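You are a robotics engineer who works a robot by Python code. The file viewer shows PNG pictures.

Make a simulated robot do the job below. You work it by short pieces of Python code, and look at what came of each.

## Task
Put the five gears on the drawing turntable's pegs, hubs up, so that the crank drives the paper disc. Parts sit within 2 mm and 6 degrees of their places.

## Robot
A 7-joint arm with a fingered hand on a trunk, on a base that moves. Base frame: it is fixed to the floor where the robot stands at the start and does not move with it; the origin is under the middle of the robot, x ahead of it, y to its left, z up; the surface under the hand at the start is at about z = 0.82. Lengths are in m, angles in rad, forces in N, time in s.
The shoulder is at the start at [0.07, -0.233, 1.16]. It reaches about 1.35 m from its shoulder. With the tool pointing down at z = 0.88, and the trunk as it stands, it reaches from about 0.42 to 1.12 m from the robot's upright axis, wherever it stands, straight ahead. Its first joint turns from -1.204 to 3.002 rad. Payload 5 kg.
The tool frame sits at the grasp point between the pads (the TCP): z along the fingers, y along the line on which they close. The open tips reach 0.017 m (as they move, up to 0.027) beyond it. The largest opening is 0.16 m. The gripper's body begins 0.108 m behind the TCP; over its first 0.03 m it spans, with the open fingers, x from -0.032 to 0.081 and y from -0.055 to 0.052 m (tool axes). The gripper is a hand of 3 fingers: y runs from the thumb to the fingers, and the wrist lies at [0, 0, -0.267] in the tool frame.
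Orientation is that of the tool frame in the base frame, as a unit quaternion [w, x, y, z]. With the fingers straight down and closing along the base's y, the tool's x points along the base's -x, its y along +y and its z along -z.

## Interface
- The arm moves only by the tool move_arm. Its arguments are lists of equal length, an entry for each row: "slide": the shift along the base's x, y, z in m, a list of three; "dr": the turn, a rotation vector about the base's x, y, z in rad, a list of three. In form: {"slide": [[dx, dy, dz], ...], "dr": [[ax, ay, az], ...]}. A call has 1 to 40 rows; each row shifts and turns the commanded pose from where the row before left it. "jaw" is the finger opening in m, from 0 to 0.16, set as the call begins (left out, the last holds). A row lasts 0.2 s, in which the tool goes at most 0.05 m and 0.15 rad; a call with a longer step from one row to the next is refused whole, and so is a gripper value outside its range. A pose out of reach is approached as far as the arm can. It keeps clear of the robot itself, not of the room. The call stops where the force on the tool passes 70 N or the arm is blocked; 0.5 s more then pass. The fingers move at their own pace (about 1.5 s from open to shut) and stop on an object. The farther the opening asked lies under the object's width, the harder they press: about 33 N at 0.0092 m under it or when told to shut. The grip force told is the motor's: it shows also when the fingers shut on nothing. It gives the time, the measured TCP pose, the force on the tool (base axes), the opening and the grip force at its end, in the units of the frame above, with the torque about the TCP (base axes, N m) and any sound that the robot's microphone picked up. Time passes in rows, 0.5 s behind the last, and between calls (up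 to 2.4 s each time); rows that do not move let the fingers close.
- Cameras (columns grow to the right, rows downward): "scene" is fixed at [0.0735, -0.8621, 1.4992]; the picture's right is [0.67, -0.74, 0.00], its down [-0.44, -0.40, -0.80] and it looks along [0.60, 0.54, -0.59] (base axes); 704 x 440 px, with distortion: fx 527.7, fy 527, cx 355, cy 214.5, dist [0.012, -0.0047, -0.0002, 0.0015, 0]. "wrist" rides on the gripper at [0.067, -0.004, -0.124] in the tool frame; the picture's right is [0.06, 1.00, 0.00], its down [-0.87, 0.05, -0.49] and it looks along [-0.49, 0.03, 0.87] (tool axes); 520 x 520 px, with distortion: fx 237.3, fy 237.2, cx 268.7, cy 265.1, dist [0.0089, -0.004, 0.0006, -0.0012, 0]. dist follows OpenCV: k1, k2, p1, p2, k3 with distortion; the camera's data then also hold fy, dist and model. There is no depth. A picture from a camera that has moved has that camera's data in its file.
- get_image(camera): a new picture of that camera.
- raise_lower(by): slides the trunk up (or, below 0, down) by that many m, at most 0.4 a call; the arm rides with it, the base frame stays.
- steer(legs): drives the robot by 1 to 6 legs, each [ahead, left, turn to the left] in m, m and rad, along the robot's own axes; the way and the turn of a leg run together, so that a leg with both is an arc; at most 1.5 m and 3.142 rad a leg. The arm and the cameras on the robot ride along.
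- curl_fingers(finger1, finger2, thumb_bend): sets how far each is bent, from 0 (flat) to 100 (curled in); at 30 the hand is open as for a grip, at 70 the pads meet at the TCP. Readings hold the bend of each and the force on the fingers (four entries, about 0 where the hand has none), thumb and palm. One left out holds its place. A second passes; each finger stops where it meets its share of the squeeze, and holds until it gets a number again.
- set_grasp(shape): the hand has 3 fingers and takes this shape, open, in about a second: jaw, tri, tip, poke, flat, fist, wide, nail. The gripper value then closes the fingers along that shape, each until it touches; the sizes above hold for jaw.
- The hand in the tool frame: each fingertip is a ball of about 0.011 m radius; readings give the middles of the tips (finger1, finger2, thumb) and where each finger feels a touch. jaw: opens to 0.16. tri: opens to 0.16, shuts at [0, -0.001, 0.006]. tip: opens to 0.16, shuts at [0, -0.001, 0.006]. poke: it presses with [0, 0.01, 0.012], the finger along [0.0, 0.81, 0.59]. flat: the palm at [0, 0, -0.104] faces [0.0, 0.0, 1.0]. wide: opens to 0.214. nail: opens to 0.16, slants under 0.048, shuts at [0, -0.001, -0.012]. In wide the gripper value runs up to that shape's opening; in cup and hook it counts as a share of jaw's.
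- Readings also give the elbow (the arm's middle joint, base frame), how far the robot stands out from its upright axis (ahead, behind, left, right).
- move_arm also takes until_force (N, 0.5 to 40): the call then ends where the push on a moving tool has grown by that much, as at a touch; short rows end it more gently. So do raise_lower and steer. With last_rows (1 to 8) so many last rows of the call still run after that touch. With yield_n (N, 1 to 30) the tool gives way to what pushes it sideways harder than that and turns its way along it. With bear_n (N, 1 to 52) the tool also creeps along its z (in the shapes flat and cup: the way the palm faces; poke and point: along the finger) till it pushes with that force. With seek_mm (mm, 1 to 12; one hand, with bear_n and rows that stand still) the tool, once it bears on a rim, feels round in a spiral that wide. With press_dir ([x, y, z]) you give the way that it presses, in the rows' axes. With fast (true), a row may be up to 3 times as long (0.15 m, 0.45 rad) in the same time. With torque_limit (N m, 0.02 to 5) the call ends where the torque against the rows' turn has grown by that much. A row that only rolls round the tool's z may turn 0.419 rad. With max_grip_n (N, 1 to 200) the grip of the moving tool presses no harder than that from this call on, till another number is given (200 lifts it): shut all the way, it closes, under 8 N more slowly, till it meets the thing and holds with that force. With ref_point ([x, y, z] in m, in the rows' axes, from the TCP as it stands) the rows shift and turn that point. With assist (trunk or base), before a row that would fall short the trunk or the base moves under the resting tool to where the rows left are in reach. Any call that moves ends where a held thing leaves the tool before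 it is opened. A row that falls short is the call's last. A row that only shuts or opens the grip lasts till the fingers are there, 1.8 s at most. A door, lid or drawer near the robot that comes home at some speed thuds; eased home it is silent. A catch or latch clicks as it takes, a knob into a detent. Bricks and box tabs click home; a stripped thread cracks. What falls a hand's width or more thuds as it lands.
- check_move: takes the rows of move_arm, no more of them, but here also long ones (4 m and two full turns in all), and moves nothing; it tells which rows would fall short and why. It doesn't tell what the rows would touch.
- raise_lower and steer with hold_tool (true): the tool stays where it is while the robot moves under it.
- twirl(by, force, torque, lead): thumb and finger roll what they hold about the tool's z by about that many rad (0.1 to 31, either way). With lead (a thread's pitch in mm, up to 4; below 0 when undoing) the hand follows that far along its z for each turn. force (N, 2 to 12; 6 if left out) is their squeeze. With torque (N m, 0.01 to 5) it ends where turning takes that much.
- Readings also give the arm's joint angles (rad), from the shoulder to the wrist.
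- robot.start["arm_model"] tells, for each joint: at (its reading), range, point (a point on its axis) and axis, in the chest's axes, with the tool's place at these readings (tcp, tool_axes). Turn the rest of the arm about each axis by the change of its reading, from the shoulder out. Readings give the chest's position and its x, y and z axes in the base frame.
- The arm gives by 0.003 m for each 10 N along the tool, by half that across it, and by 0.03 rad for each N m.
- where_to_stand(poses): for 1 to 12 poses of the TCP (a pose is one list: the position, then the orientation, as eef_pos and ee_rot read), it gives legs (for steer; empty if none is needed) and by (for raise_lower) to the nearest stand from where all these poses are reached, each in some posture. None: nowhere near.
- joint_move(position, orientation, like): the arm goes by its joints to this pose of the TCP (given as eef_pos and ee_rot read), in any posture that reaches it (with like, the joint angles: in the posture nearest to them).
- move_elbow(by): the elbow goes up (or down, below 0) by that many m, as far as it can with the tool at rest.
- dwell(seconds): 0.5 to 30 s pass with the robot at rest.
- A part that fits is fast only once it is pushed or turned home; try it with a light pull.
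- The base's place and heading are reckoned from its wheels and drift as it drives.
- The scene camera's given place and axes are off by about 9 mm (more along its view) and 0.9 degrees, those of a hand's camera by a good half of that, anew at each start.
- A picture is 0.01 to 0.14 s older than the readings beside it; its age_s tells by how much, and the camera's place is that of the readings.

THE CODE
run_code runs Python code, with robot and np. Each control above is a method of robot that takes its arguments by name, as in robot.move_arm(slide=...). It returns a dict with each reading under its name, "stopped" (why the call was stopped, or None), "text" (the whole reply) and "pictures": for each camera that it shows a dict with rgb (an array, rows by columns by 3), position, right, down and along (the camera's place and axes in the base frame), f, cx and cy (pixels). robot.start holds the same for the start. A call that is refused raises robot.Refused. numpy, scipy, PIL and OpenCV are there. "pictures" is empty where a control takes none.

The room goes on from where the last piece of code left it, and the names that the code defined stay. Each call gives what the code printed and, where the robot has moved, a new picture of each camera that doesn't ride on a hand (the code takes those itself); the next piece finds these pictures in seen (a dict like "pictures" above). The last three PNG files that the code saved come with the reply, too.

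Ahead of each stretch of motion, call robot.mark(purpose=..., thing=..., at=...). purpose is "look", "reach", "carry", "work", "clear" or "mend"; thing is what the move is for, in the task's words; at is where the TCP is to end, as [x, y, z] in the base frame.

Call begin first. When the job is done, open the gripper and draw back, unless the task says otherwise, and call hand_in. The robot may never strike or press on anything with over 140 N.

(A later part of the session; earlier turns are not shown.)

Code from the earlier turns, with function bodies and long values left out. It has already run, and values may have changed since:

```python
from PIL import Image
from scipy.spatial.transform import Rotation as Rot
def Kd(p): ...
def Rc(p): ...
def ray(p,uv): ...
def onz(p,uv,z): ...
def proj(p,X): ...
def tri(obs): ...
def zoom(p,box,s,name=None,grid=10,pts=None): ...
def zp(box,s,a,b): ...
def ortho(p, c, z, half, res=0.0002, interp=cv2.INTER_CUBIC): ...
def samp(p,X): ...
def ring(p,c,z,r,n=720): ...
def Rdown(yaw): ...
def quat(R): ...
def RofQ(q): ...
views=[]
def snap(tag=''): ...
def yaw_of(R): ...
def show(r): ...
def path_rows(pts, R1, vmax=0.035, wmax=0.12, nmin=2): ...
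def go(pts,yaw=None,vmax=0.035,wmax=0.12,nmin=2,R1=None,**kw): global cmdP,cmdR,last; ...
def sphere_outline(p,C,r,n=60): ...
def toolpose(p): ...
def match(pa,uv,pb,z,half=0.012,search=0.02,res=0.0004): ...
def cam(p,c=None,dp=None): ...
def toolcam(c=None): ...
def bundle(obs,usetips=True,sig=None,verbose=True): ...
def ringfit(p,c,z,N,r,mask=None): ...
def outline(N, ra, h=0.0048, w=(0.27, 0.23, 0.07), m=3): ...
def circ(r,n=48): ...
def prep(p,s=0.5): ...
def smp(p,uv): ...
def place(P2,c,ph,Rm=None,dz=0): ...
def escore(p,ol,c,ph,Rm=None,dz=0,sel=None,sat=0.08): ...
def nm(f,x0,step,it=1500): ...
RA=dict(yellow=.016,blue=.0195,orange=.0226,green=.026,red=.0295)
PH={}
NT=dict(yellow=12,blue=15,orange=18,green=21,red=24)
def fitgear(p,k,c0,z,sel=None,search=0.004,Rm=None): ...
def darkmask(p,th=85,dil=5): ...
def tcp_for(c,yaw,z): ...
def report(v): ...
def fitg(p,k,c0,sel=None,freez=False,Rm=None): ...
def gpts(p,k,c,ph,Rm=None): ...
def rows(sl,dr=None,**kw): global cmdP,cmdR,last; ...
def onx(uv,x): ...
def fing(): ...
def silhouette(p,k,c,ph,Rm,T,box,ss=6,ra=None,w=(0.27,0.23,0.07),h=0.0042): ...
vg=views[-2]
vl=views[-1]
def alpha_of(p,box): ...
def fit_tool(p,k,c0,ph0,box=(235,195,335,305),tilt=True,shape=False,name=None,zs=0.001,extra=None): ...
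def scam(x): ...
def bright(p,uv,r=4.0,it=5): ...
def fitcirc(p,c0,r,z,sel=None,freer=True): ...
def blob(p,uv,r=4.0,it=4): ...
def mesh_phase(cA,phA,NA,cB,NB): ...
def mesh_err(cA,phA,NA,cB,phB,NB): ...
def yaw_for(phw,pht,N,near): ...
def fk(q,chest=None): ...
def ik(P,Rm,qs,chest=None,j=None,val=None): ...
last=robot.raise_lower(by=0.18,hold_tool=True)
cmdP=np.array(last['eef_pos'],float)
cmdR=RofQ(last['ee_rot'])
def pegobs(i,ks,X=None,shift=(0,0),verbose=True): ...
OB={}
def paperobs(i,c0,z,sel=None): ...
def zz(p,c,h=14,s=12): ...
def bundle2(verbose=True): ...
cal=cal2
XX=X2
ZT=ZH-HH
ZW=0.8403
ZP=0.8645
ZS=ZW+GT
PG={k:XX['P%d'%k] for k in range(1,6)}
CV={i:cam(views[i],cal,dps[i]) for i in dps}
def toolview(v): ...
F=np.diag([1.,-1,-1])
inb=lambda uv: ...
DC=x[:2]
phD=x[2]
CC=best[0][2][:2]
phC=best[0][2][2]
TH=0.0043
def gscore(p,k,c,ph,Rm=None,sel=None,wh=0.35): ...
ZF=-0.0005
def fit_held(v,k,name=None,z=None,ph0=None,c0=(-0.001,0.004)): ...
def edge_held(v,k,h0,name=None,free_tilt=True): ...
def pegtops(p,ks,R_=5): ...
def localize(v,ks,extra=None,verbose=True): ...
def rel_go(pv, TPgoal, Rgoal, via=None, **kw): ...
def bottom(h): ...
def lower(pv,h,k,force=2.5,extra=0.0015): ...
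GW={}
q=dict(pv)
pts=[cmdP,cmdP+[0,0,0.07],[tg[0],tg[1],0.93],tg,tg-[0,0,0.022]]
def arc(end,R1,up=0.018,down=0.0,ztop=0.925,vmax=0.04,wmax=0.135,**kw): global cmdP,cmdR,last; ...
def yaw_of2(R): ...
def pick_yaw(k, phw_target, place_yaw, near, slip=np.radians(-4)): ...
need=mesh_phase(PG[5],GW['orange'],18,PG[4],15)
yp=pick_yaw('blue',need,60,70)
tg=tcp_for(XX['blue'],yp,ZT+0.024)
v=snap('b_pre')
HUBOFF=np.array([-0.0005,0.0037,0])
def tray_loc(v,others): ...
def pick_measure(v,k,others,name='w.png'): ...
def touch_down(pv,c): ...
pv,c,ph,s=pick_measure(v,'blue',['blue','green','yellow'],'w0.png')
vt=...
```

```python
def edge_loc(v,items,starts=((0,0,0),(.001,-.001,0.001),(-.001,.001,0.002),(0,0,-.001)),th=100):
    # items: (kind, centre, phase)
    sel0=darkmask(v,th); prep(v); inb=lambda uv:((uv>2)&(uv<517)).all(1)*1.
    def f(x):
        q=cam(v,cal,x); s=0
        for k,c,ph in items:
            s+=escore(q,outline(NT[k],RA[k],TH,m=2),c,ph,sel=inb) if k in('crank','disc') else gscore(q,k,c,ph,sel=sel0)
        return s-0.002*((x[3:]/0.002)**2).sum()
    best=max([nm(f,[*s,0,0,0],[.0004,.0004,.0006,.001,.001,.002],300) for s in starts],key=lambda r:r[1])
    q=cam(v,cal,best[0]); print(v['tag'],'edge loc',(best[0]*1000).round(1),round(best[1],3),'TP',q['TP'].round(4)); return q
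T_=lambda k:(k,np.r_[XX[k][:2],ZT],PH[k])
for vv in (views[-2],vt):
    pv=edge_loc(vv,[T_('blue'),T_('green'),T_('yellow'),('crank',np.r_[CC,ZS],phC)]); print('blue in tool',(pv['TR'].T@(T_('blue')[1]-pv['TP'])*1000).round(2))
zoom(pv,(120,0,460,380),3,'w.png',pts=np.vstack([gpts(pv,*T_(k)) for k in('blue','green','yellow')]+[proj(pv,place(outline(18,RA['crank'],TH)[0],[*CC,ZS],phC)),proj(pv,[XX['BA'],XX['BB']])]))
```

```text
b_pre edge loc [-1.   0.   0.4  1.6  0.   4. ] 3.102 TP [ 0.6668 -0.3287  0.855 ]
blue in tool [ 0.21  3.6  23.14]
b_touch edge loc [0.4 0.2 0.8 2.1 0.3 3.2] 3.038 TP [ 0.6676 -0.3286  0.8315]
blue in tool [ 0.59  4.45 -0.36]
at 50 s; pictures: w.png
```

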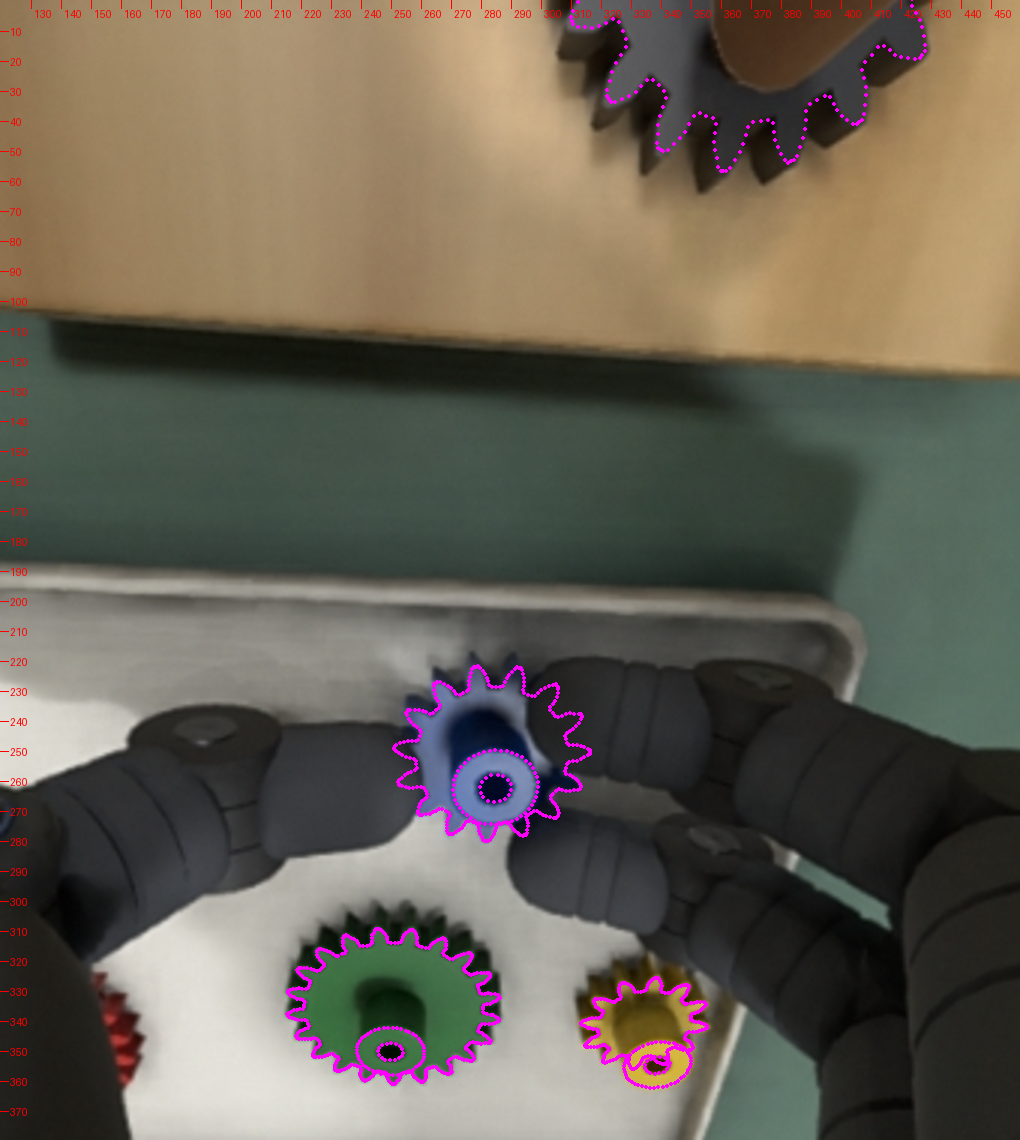

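```python
def grip_and_lift(k,tag):
    global vg,vl
    rows([[0,0,0]]*3,jaw=0.0,max_grip_n=8,bear_n=3); fing()
    vg=snap(tag+'_grip'); report(vg)
    ff=last['finger forces']
    if ff[4]<3 or ff[0]+ff[1]<3: print('weak grip'); zoom(vg,(200,180,360,340),5,'w.png'); return False
    robot.mark(purpose='carry',thing=k+' gear',at=[float(PG[PEGOF[k]][0]),float(PG[PEGOF[k]][1]),0.848])
    rows([[0,0,0.003],[0,0,0.006],[0,0,0.008],[0,0,0.005]]); fing()
    vl=snap(tag+'_lift'); report(vl); return not last['stopped']
PEGOF=dict(orange=5,blue=4,red=3,yellow=2,green=1)
if grip_and_lift('blue','b'):
    _=fit_held(vt,'blue'); _=fit_held(vg,'blue'); held=fit_held(vl,'blue',name='w0.png'); h2=edge_held(vl,'blue',held,'w.png')
```

```text
t 52.0 pos [0.6662, -0.3283, 0.8295] cmd [ 0.6662 -0.3283  0.8295] yaw 69.13 zax [-0.0033 -0.0023 -1.    ] F [-1.1, 0.5, 5.8] T [-0.03, -0.02, -0.01] w 0.0026 gf 8.0 stop None
   bend: [75.0, 75.0, 86.0] | finger forces: [7.1, 3.8, 0.0, 0.0, 6.8, 0.1] | fingertips: [[0.0151, 0.0109, -0.0127], [-0.0154, 0.0092, -0.0132], [-0.0001, -0.0135, -0.0142]] | touch: [[0.0106, 0.0075, -0.0092], [-0.0077, 0.006, -0.0121], [0.0009, -0.006, -0.0122]] | 
b_grip age 0.031 camTP [ 0.6671 -0.3289  0.8304] eef [ 0.6662 -0.3283  0.8295] cmd [ 0.6662 -0.3283  0.8295] zax [-2.8e-03 -6.0e-04 -1.0e+00] yaw 69.10
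t 53.1 pos [0.6655, -0.3285, 0.8509] cmd [ 0.6662 -0.3283  0.8515] yaw 69.13 zax [-0.0016 -0.0011 -1.    ] F [0.6, 0.0, -0.3] T [0.02, -0.02, 0.01] w 0.0023 gf 8.3 stop None
   bend: [74.0, 75.0, 86.0] | finger forces: [4.0, 3.3, 0.0, 0.1, 5.1, 0.1] | fingertips: [[0.0151, 0.01, -0.0128], [-0.0154, 0.0092, -0.0132], [-0.0001, -0.0135, -0.0142]] | touch: [[0.008, 0.0065, -0.0119], [-0.0078, 0.0062, -0.0131], [0.0007, -0.0038, -0.0134]] | 
b_lift age 0.035 camTP [ 0.6676 -0.3283  0.8521] eef [ 0.6655 -0.3285  0.8509] cmd [ 0.6662 -0.3283  0.8515] zax [-1.3e-03 -1.0e-04 -1.0e+00] yaw 69.09
blue face [ 0.96  4.68 -0.38] bottom [1.   4.88 7.62] hubtop [  0.9    4.39 -12.38] ph 13.8 tilt [-1.4  0.3] [] cost 411
blue face [-0.99  5.35 -0.49] bottom [-1.44  5.71  7.49] hubtop [ -0.31   4.82 -12.46] ph 17.8 tilt [-2.6 -3.2] [] cost 244
blue face [-1.1   4.96  0.09] bottom [-1.56  4.52  8.07] hubtop [ -0.41   5.63 -11.87] ph 14.8 tilt [ 3.2 -3.3] [] cost 780
b_lift edge: face [-0.55  4.38  0.09] bottom [-0.69  4.    8.08] hubtop [ -0.33   4.96 -11.89] ph 13.3 tilt [ 2.7 -1. ] 0.491
at 53 s; pictures: scene, w0.png, w.png
```

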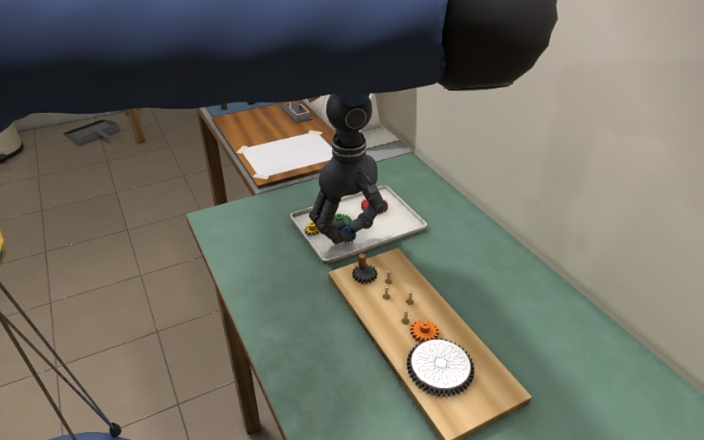

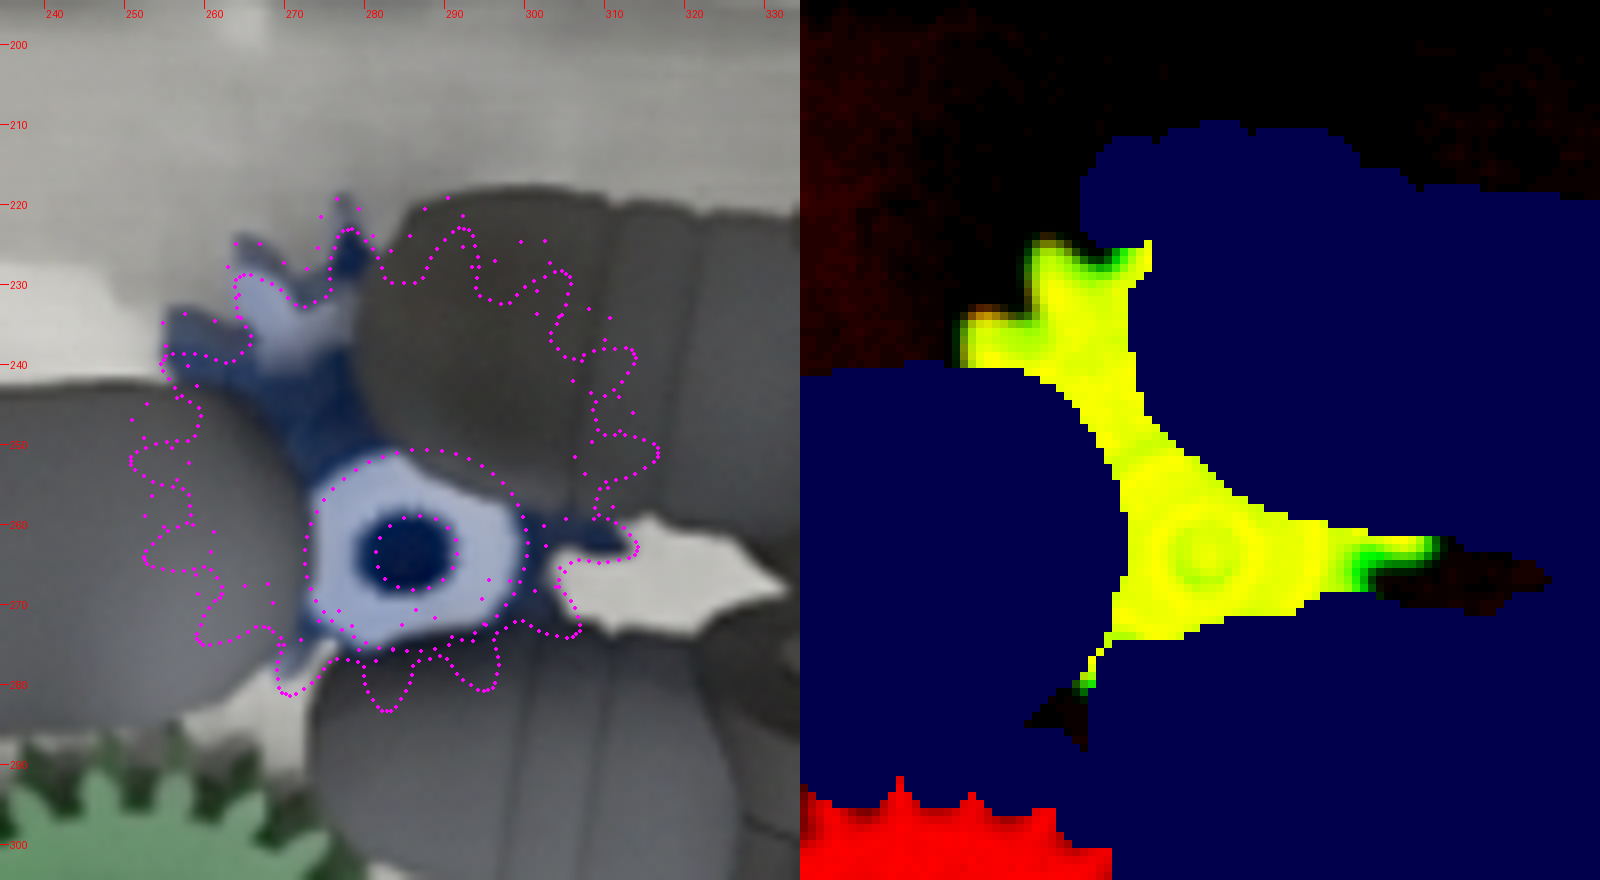

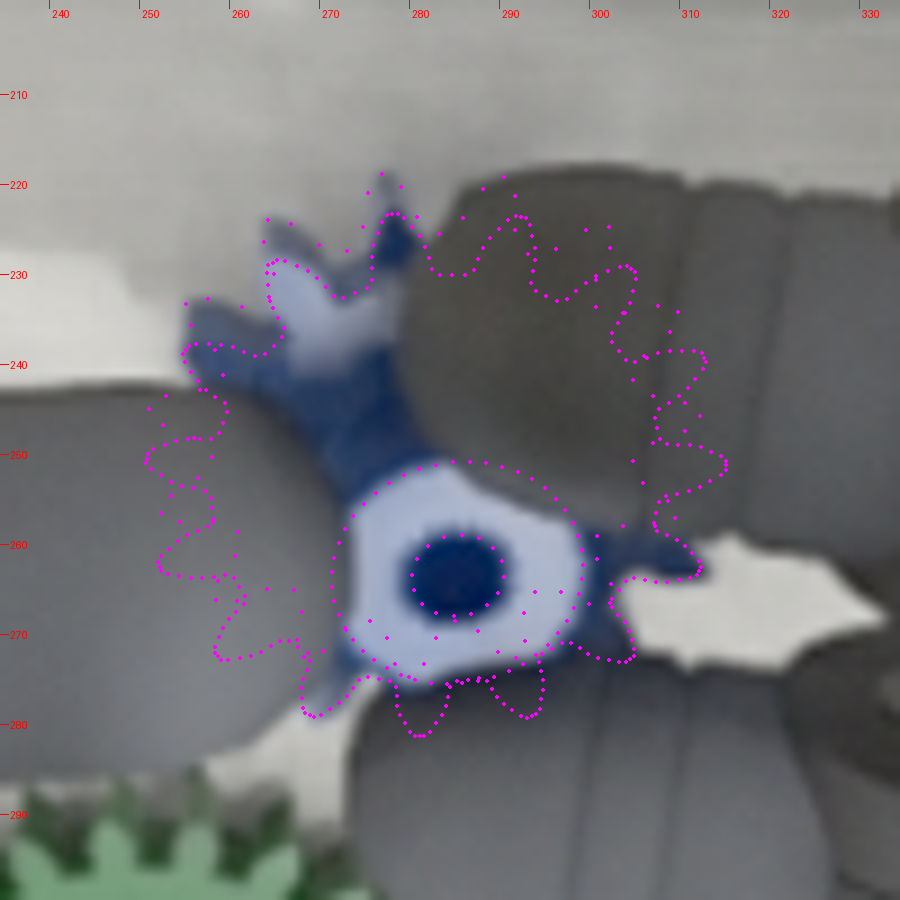

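```python
RB=0.0031
h2=edge_held(vl,'blue',(np.array([-0.0002,0.0044,-0.0009]),h2[1],F)); held=h2
yw=yaw_for(mesh_phase(PG[5],GW['orange'],18,PG[4],15),held[1],15,60); Rg=Rdown(np.radians(yw)); print(yw)
goal=PG[4]+[0,0,0.008]-Rg.apply(bottom(held))
arc(goal,Rg,up=0.012,down=0.006,ztop=0.92,vmax=0.035); fing()
v=snap('b_c1'); p=report(v)
Image.fromarray(v['rgb']).resize((1040,1040),Image.LANCZOS).save('w.png')
```

```text
b_lift edge: face [ 0.1   4.47 -0.9 ] bottom [0.16 4.28 7.1 ] hubtop [  0.02   4.75 -12.9 ] ph 14.3 tilt [1.3 0.4] 0.496
55.516053173308194
rows 11
t 55.8 pos [0.5733, -0.5443, 0.8798] cmd [ 0.5737 -0.5444  0.8796] yaw 55.79 zax [-0.0035 -0.0019 -1.    ] F [0.3, -0.5, 0.9] T [0.02, -0.03, 0.01] w 0.0023 gf 7.9 stop None
[1.925, 1.318, -2.204, 2.026, -1.276, -0.051, -0.3] []
   bend: [74.0, 75.0, 86.0] | finger forces: [3.9, 3.3, 0.1, 0.0, 5.1, 0.0] | fingertips: [[0.0151, 0.01, -0.0128], [-0.0154, 0.0092, -0.0132], [-0.0001, -0.0135, -0.0142]] | touch: [[0.0079, 0.0062, -0.0114], [-0.0073, 0.006, -0.0136], [0.0011, -0.0034, -0.0126]] | 
b_c1 age 0.03 camTP [ 0.575  -0.545   0.8801] eef [ 0.5733 -0.5443  0.8798] cmd [ 0.5737 -0.5444  0.8796] zax [-2.1e-03  3.0e-04 -1.0e+00] yaw 55.72
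at 56 s; pictures: scene, w.png
```

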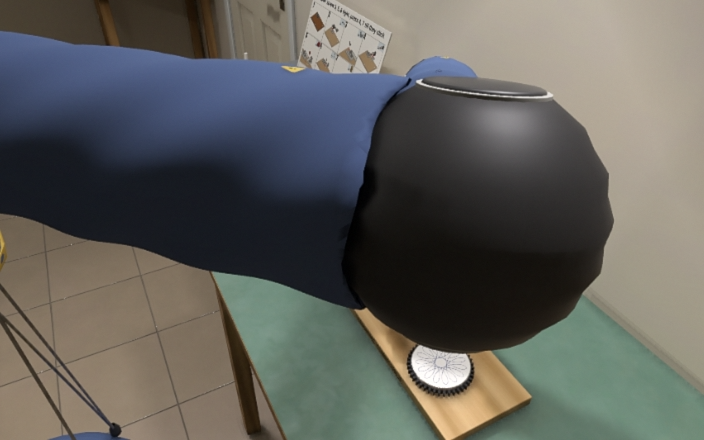

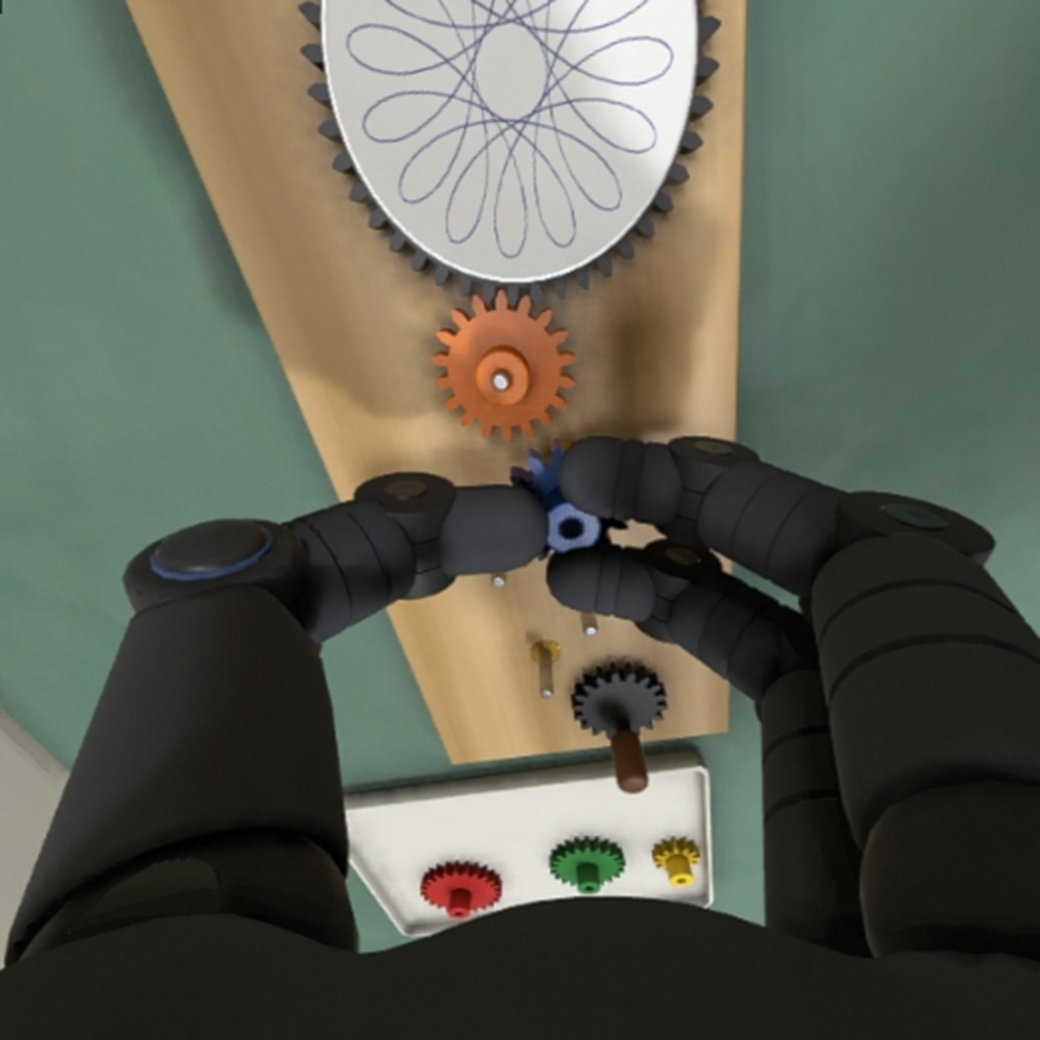

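```python
ib=len(views)-1
pv=localize(v,[1,2,3,5]); o=pegtops(pv,[1,2,3,5]); print(o)
OB[ib]={'P%d'%k:o[k] for k in o}
OB[ib]['yellow']=blob(pv,proj(pv,XX['yellow'])[0],2.6)
print(OB[ib]['yellow'],proj(pv,XX['yellow']))
i4=[i for i,q in enumerate(views) if q['tag']=='o_c4'][0]; OB[i4]={'P%d'%k:u for k,u in pegtops(cam(views[i4]),[2,3,4]).items()}
cal3,X3,dps3,SC3=bundle2()
zoom(pv,(200,120,380,400),4,'w.png',pts=np.vstack([proj(pv,[PG[k] for k in PG]),proj(pv,[XX['BA'],XX['BB']])]))
```

```text
b_c1 loc dp [-0.1  0.7 -0.8  0.1 -0.1  0.2] res px [ 0.1  0.3 -0.1 -0.2  0.  -0.1 -0.   0.1] TP [ 0.5748 -0.5443  0.8794] yaw 55.73 zax [-2.e-03  4.e-04 -1.e+00]
{1: array([273.10136381, 346.17907689]), 2: array([295.06777633, 315.06495643]), 3: array([248.97894274, 290.60307731]), 5: array([249.81698405, 190.55781809])}
[340.2377927  440.03902705] [[340.73586037 440.3811034 ]]
cal [-5.57 -3.64 -0.44] [-0.062  0.051 -0.257] sd [0.45 0.45 1.22] [0.09 0.1  0.1 ] z [0.8437 0.8645 0.0243] sd peg-hub 0.0006 cost 20.2
0 dp [-0.3  0.   0.   0.1  0.1 -0.6] {'blue': [0.0, -0.0], 'yellow': [-0.1, 0.0], 'green': [0.0, 0.0], 'orange': [0.0, -0.2], 'red': [0.0, 0.0], 'tape1': [-0.0, 0.5], 'tape2': [0.0, -0.1], 'BA': [-0.1, 0.1]}
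1 dp [ 0.3 -0.2 -0.6 -0.4 -0.   0. ] {'blue': [0.1, 0.0], 'yellow': [-0.1, 0.0], 'green': [0.0, -0.0], 'orange': [-0.1, 0.1], 'red': [0.0, -0.1], 'trayB': [-0.0, 0.0], 'tape1': [0.0, -0.2], 'tape2': [0.0, -0.1], 'BA': [0.0, -0.0]}
4 dp [ 0.2  0.1  0.4  0.1  0.1 -0.2] {'blue': [0.0, 0.0], 'red': [-0.1, -0.0], 'trayB': [0.0, -0.0], 'tape1': [0.2, 0.0], 'tape2': [-0.1, 0.0], 'BA': [0.0, -0.0]}
10 dp [-0.2  0.1 -0.3  0.  -0.2  0.5] {'blue': [-0.1, -0.0], 'red': [0.1, 0.0]}
15 dp [0.1 0.1 1.2 0.1 0.2 0.1] {'blue': [-0.0, 0.0], 'P1': [0.0, 0.0], 'P2': [-0.0, 0.0], 'P3': [0.2, -0.1], 'W3': [0.4, -0.0], 'P4': [-0.2, 0.1], 'W4': [0.2, -0.2], 'P5': [-0.1, 0.0], 'W5': [0.1, -0.2], 'BB': [0.0, 0.0]}
17 dp [-0.6 -0.4 -0.1  0.   0.  -0.5] {'P1': [-0.0, 0.1], 'P2': [0.1, -0.1], 'P3': [-0.2, 0.0], 'W3': [0.6, -0.1], 'P4': [-0.1, -0.0], 'W4': [-0.1, 0.9], 'BC': [-0.1, -0.1]}
18 dp [ 0.9 -0.1  0.  -0.  -0.1 -0.2] {'P2': [-0.1, -0.0], 'P3': [0.2, 0.2], 'P4': [0.0, -0.2]}
26 dp [-0.3  0.4 -0.4  0.4 -0.1  0.8] {'P1': [0.0, 0.2], 'P2': [-0.2, -0.2], 'P3': [0.1, -0.1], 'P5': [0.0, 0.1], 'yellow': [0.1, 0.0]}
scene [-0.002  -0.0025  0.0022  0.0096 -0.0122  0.0038] {'BA': [0.0, -0.1], 'BB': [0.0, 0.1], 'BC': [0.1, -0.1], 'blue': [0.1, -0.1], 'yellow': [-0.1, 0.1], 'green': [-0.0, -0.0], 'orange': [0.1, -0.0], 'red': [0.2, -0.0], 'P1': [0.1, 0.1], 'W1': [-0.3, 0.1], 'P2': [0.1, -0.1], 'W2': [-0.1, 0.3], 'P3': [0.0, -0.0], 'W3': [-0.3, 0.0], 'P4': [0.2, -0.1], 'W4': [-0.1, -0.0], 'P5': [0.1, 0.0], 'W5': [-0.1, -0.1]}
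[[0.6234, -0.4635, 0.8645], [0.5919, -0.4844, 0.8645], [0.6095, -0.5215, 0.8645], [0.5699, -0.5423, 0.8645], [0.5707, -0.5799, 0.8645]] [37.81 41.03 44.7  37.65]
at 56 s; pictures: w.png
```

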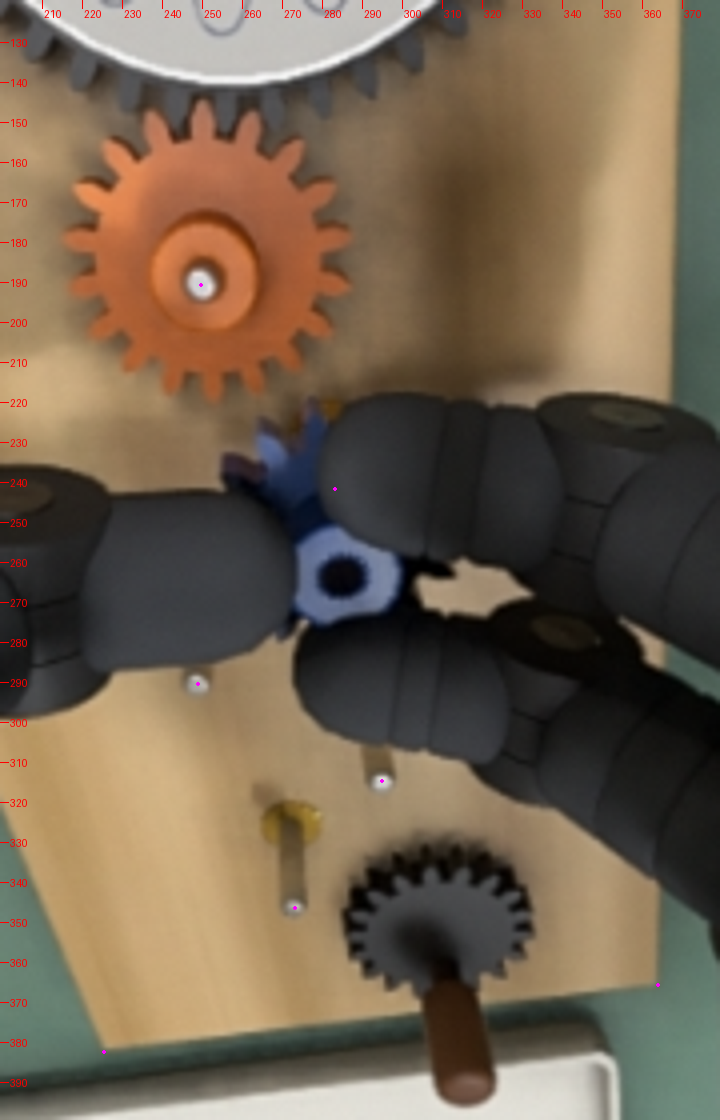

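```python
def board_gear(pv,k,th=100):
    c,ph,s=fitg(pv,k,np.r_[PG[PEGOF[k]][:2],ZS],darkmask(pv,th)); GW[k]=ph
    print(k,'off peg',((c-PG[PEGOF[k]])[:2]*1000).round(2),'ph %.1f'%np.degrees(ph),'s %.2f'%s); return c,ph
def lower(pv,h,k,phw,N,force=2.5,extra=0.001):
    Rm=Rot.from_matrix(pv['TR']); y0=yaw_of2(Rm); dy=np.radians(yaw_for(phw,h[1],N,y0)-y0)
    b=pv['TP']+Rot.from_rotvec([0,0,dy]).apply(pv['TR']@bottom(h)); e=PG[k]-b; gap=-e[2]
    print('offset',(e*1000).round(2),'dyaw %.1f'%np.degrees(dy))
    g=max(gap-0.0025,0.001)
    sl=[[e[0]*.5,e[1]*.5,-g*.3],[e[0]*.35,e[1]*.35,-g*.4],[e[0]*.15,e[1]*.15,-g*.3]]; dr=[[0,0,dy*.5],[0,0,dy*.35],[0,0,dy*.15]]; z=b[2]-g
    while z>ZW-extra and len(sl)<40:
        st=0.0012 if z>ZP-0.003 else 0.0025 if z-ZW>0.011 else 0.0015
        sl.append([0,0,-st]); dr.append([0,0,0]); z-=st
    return rows(sl,dr,until_force=force)
def seat_report(v,ks,k,h):
    pv=localize(v,ks); h3=edge_held(v,k,h); b=pv['TP']+pv['TR']@bottom(h3); d=b-PG[PEGOF[k]]+[0,0,ZP-ZW]; print('bottom - washer',(d*1000).round(2)); return pv,h3,d
board_gear(pv,'orange'); h2=edge_held(v,'blue',held)
lower(pv,h2,4,mesh_phase(PG[5],GW['orange'],18,PG[4],15),15); fing()
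v=snap('b_in'); pv,h3,d=seat_report(v,[1,2,5],'blue',h2)
q=dict(pv); q['rgb']=(255*(v['rgb']/255.)**0.7).astype(np.uint8); zoom(q,(190,130,370,390),4,'w.png',pts=proj(pv,[PG[k] for k in PG]))
```

```text
orange off peg [-0.16  0.06] ph -0.5 s 0.94
b_c1 edge: face [ 0.59  4.2  -0.9 ] bottom [0.89 3.93 7.09] hubtop [  0.14   4.61 -12.88] ph 15.4 tilt [2.  2.2] 0.411
offset [-1.03  0.7  -7.82] dyaw -1.4
t 58.8 pos [0.5722, -0.5448, 0.8597] cmd [ 0.5722 -0.5448  0.8597] yaw 54.26 zax [-0.0045 -0.     -1.    ] F [0.3, -1.4, 0.4] T [0.01, 0.01, 0.01] w 0.0021 gf 8.2 stop stopped in row 13: the force on the tool changed by as much as was asked; the commanded pose now lies on the row's line, as far along as the tool got
   bend: [74.0, 75.0, 86.0] | finger forces: [4.6, 2.9, 0.0, 0.0, 6.4, 0.0] | fingertips: [[0.0151, 0.01, -0.0128], [-0.0154, 0.0092, -0.0132], [-0.0001, -0.0135, -0.0142]] | touch: [[0.0086, 0.0061, -0.012], [-0.0082, 0.0066, -0.0135], [0.001, -0.0054, -0.0123]] | 
b_in loc dp [ 1.   1.1 -0.3 -0.1 -0.1  0.6] res px [ 0.   0.2  0.1 -0.4 -0.1  0.1] TP [ 0.5739 -0.5438  0.86  ] yaw 54.21 zax [-0.0054  0.0024 -1.    ]
b_in edge: face [ 1.3  4.  -0.9] bottom [1.89 3.69 7.07] hubtop [  0.42   4.46 -12.86] ph 14.9 tilt [2.2 4.2] 0.382
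bottom - washer [-0.34 -1.04 12.72]
at 59 s; pictures: scene, w.png
```

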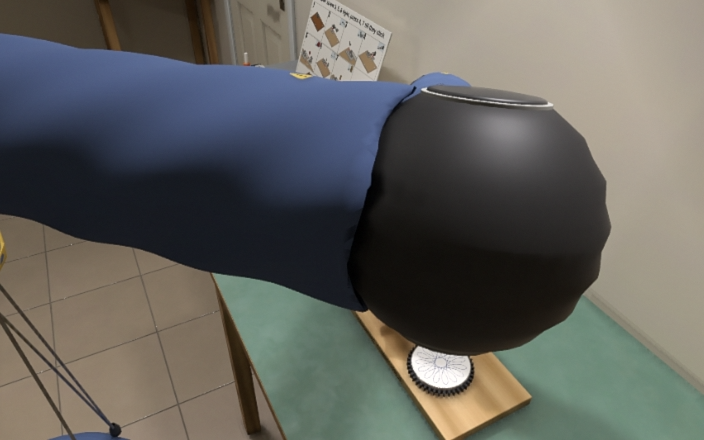

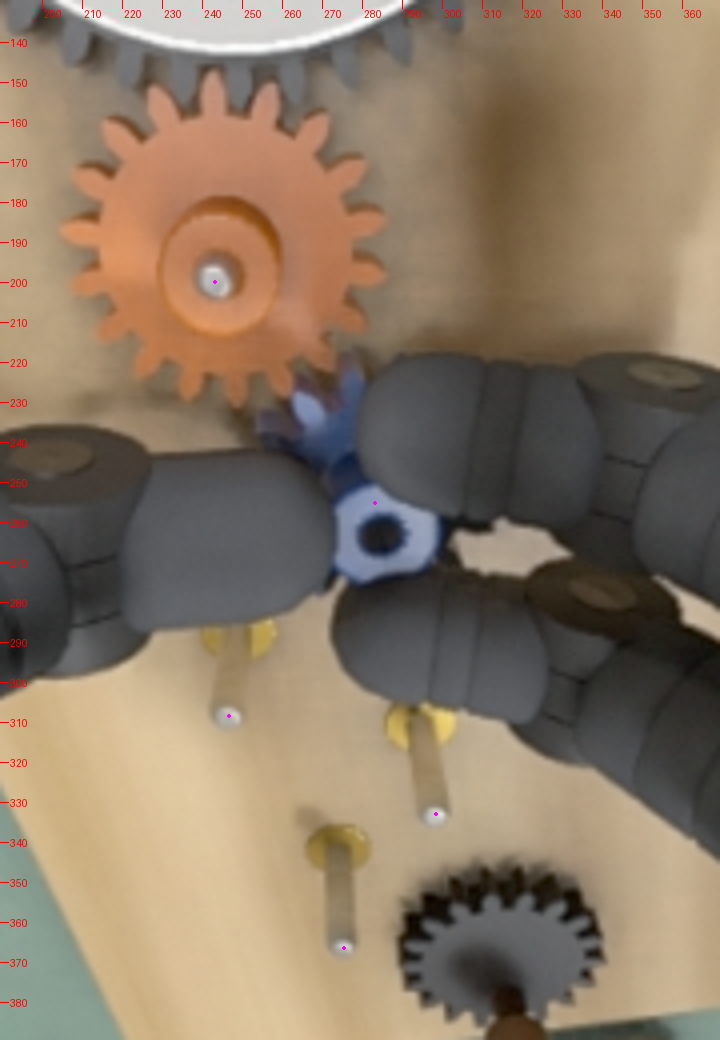

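```python
rows([[0,-0.0006,-0.0005]]+[[0,0,-0.0015]]*9,until_force=4); fing()
v=snap('b_in2'); pv,h3,d=seat_report(v,[1,2,3,5],'blue',held)
q=dict(pv); q['rgb']=(255*(v['rgb']/255.)**0.7).astype(np.uint8); zoom(q,(190,130,370,390),4,'w.png',pts=proj(pv,[PG[k] for k in PG]))
```

```text
t 61.2 pos [0.5725, -0.5434, 0.8464] cmd [ 0.5722 -0.5454  0.8457] yaw 54.26 zax [-0.0045 -0.     -1.    ] F [0.9, -1.6, 2.1] T [0.02, 0.01, -0.01] w 0.0021 gf 7.8 stop None
   bend: [75.0, 75.0, 86.0] | finger forces: [5.9, 2.8, 0.1, 0.0, 7.3, 0.1] | fingertips: [[0.0151, 0.01, -0.0128], [-0.0154, 0.0092, -0.0132], [-0.0001, -0.0135, -0.0142]] | touch: [[0.0092, 0.0069, -0.0101], [-0.0067, 0.0057, -0.0124], [0.0005, -0.0041, -0.0129]] | 
b_in2 loc dp [ 0.3 -0.1  0.5  0.2 -0.2 -0. ] res px [-0.   0.3  0.1 -0.3 -0.1 -0.   0.   0. ] TP [ 0.5741 -0.5439  0.8468] yaw 54.26 zax [-0.0059  0.0036 -1.    ]
b_in2 edge: face [ 1.02  3.96 -0.9 ] bottom [1.35 3.52 7.08] hubtop [  0.51   4.62 -12.87] ph 16.2 tilt [3.1 2.4] 0.315
bottom - washer [ 0.29 -0.88 -0.56]
at 61 s; pictures: scene, w.png
```

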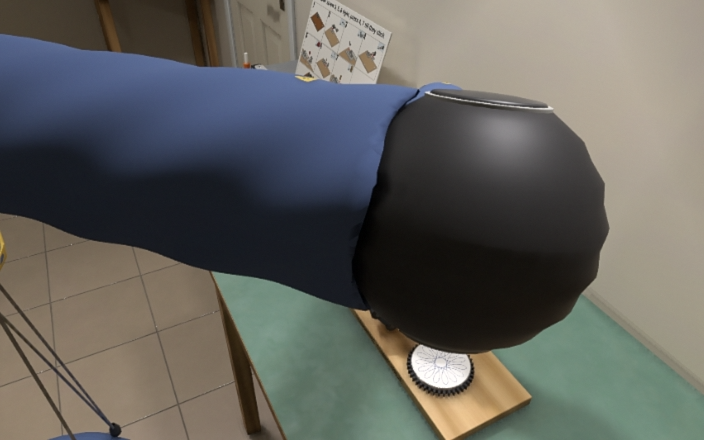

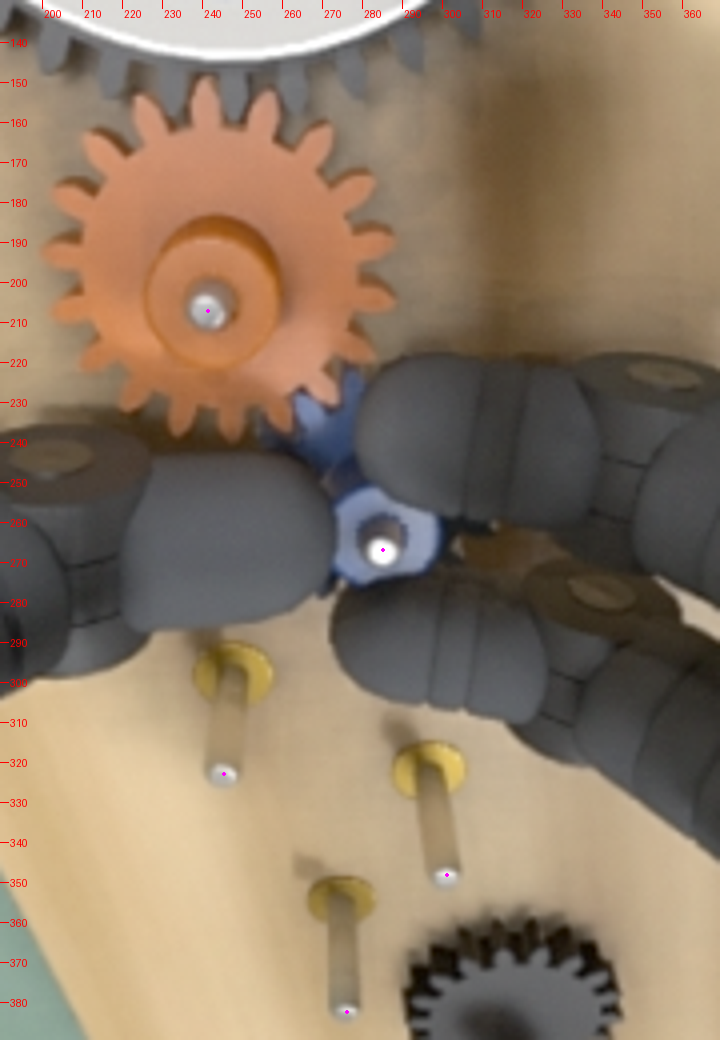

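```python
def release(k,ks,box=(190,130,370,390)):
    global v,pv
    robot.mark(purpose='clear',thing=k+' gear',at=[float(cmdP[0]),float(cmdP[1]),float(cmdP[2]+0.003)])
    rows([[0,0,0.001],[0,0,0.0015],[0,0,0]],jaw=0.016); fing()
    v=snap(k+'_rel'); pv=localize(v,ks); c,ph=board_gear(pv,k)
    q=dict(pv); q['rgb']=(255*(v['rgb']/255.)**0.7).astype(np.uint8); zoom(q,box,4,'w.png',pts=gpts(pv,k,c,ph))
release('blue',[1,2,3,4,5]); board_gear(pv,'orange'); print('mesh',mesh_err(PG[5],GW['orange'],18,PG[4],GW['blue'],15))
vb=[q for q in views if q['tag']=='b_pre'][0]; pb_=cam(vb,cal,np.array([-1,0,.4,1.6,0,4])/1000)
ims=[np.hstack([ortho(q,(0.635,-0.275),z,0.075,0.0003) for q in (CV[0],CV[1],pb_)]) for z in (0.833,)]
Image.fromarray(np.vstack(ims)).save('o.png')
Image.fromarray(ortho(CV[1],(0.72,-0.30),0.833,0.15,0.0003)).save('o2.png')
```

```text
t 62.2 pos [0.5726, -0.5447, 0.8491] cmd [ 0.5722 -0.5454  0.8482] yaw 54.26 zax [-0.0045 -0.     -1.    ] F [0.1, 0.4, 0.5] T [0.01, 0.01, -0.02] w 0.016 gf 0.1 stop None
   bend: [71.0, 71.0, 57.0] | finger forces: [0.0, 0.1, 0.1, 0.0, 0.0, 0.0] | fingertips: [[0.0143, 0.0186, -0.0128], [-0.0153, 0.0187, -0.0118], [0.0001, -0.0191, -0.0135]] | 
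blue_rel loc dp [-0.3  0.6 -0.4  0.2 -0.4  0.2] res px [ 0.1  0.3 -0.  -0.2 -0.2  0.   0.  -0.4  0.1  0.3] TP [ 0.5742 -0.5443  0.8485] yaw 54.30 zax [-0.0051  0.0027 -1.    ]
blue off peg [0.18 0.  ] ph 10.3 s 0.54
orange off peg [-0.11  0.19] ph -0.5 s 0.85
mesh 0.028163754379782024
at 62 s; pictures: scene, w.png, o.png, o2.png
```

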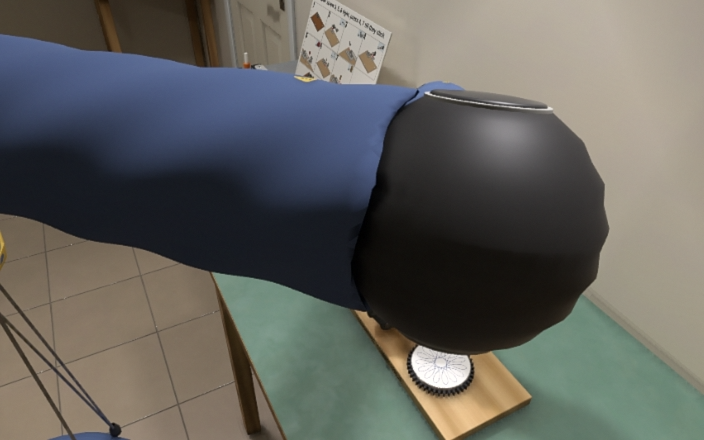

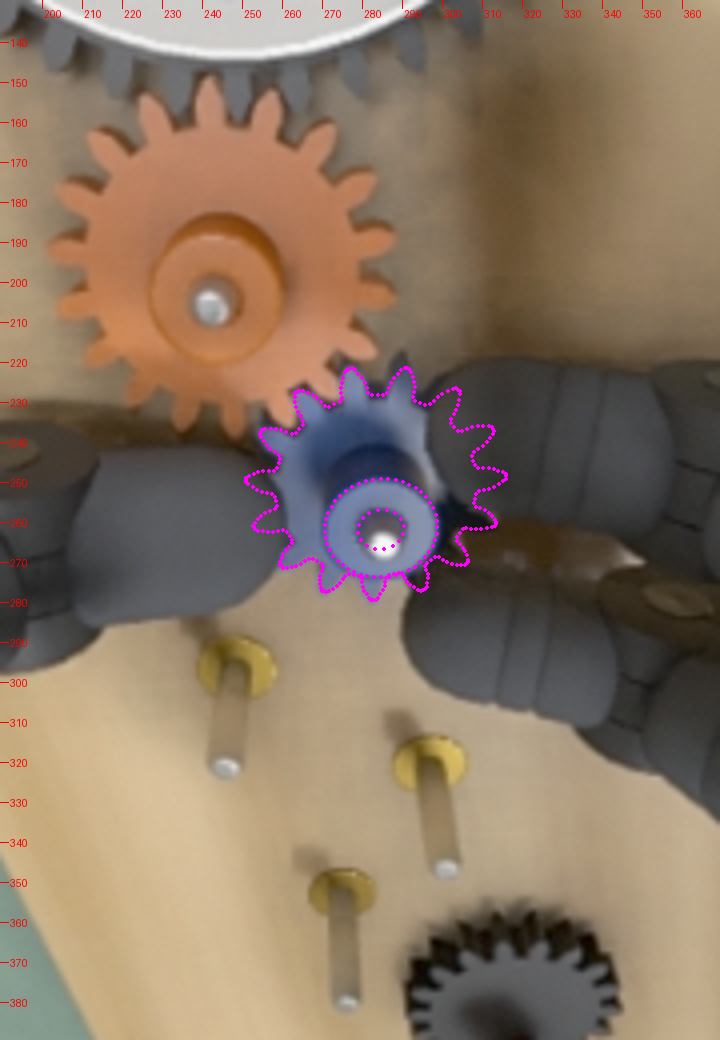

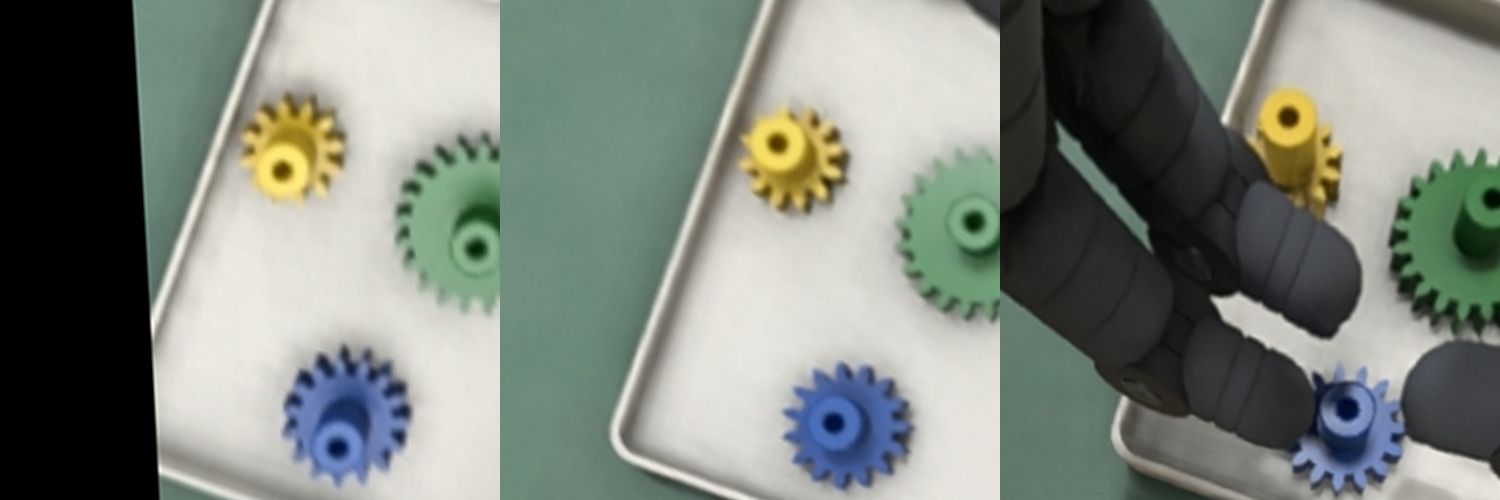

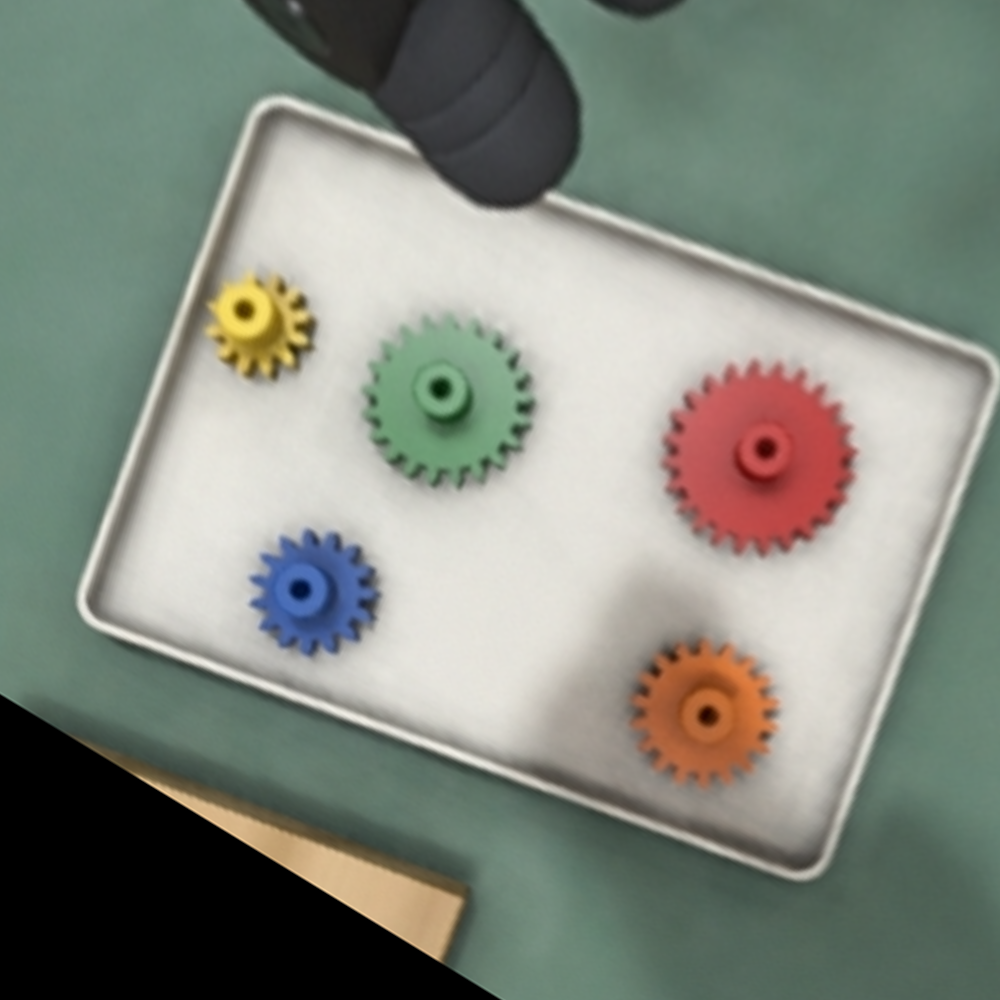

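```python
need=mesh_phase(PG[4],GW['blue'],15,PG[3],24); yp=pick_yaw('red',need,-108,-22,slip=np.radians(-1)); print(np.degrees(need),yp)
tg=tcp_for(XX['red'],yp,ZT+0.025)
robot.mark(purpose='reach',thing='red gear',at=[float(tg[0]),float(tg[1]),0.831])
arc(tg,Rdown(np.radians(yp)),down=0.01)
v=snap('r_pre'); p=report(v)
Image.fromarray(v['rgb']).resize((1040,1040),Image.LANCZOS).save('w.png')
c,ph,s=fitg(p,'red',np.r_[XX['red'][:2],ZT],darkmask(p,100)); print(c-XX['red'],np.degrees(ph),s,p['TR'].T@(c-p['TP']))
zoom(p,(200,170,360,330),5,'w0.png',pts=gpts(p,'red',c,ph))
```

```text
0.6821265282585551 -16.74734099924366
rows 14
t 65.4 pos [0.7956, -0.2895, 0.8567] cmd [ 0.7965 -0.2902  0.8569] yaw -16.68 zax [ 0.0017 -0.0023 -1.    ] F [0.3, -0.7, 0.5] T [0.02, 0.02, 0.01] w 0.016 gf 0.0 stop None
[1.679, 0.714, -1.998, 1.662, -1.21, 0.042, 1.232] []
r_pre age 0.021 camTP [ 0.797  -0.2898  0.8568] eef [ 0.7956 -0.2895  0.8567] cmd [ 0.7965 -0.2902  0.8569] zax [-0.     -0.0013 -1.    ] yaw -16.69
[ 0.00034951 -0.00047391 -0.01202369] 2.9821757693138493 0.7242992938539915 [-0.00061964  0.00281018  0.02491446]
at 65 s; pictures: scene, w.png, w0.png
```

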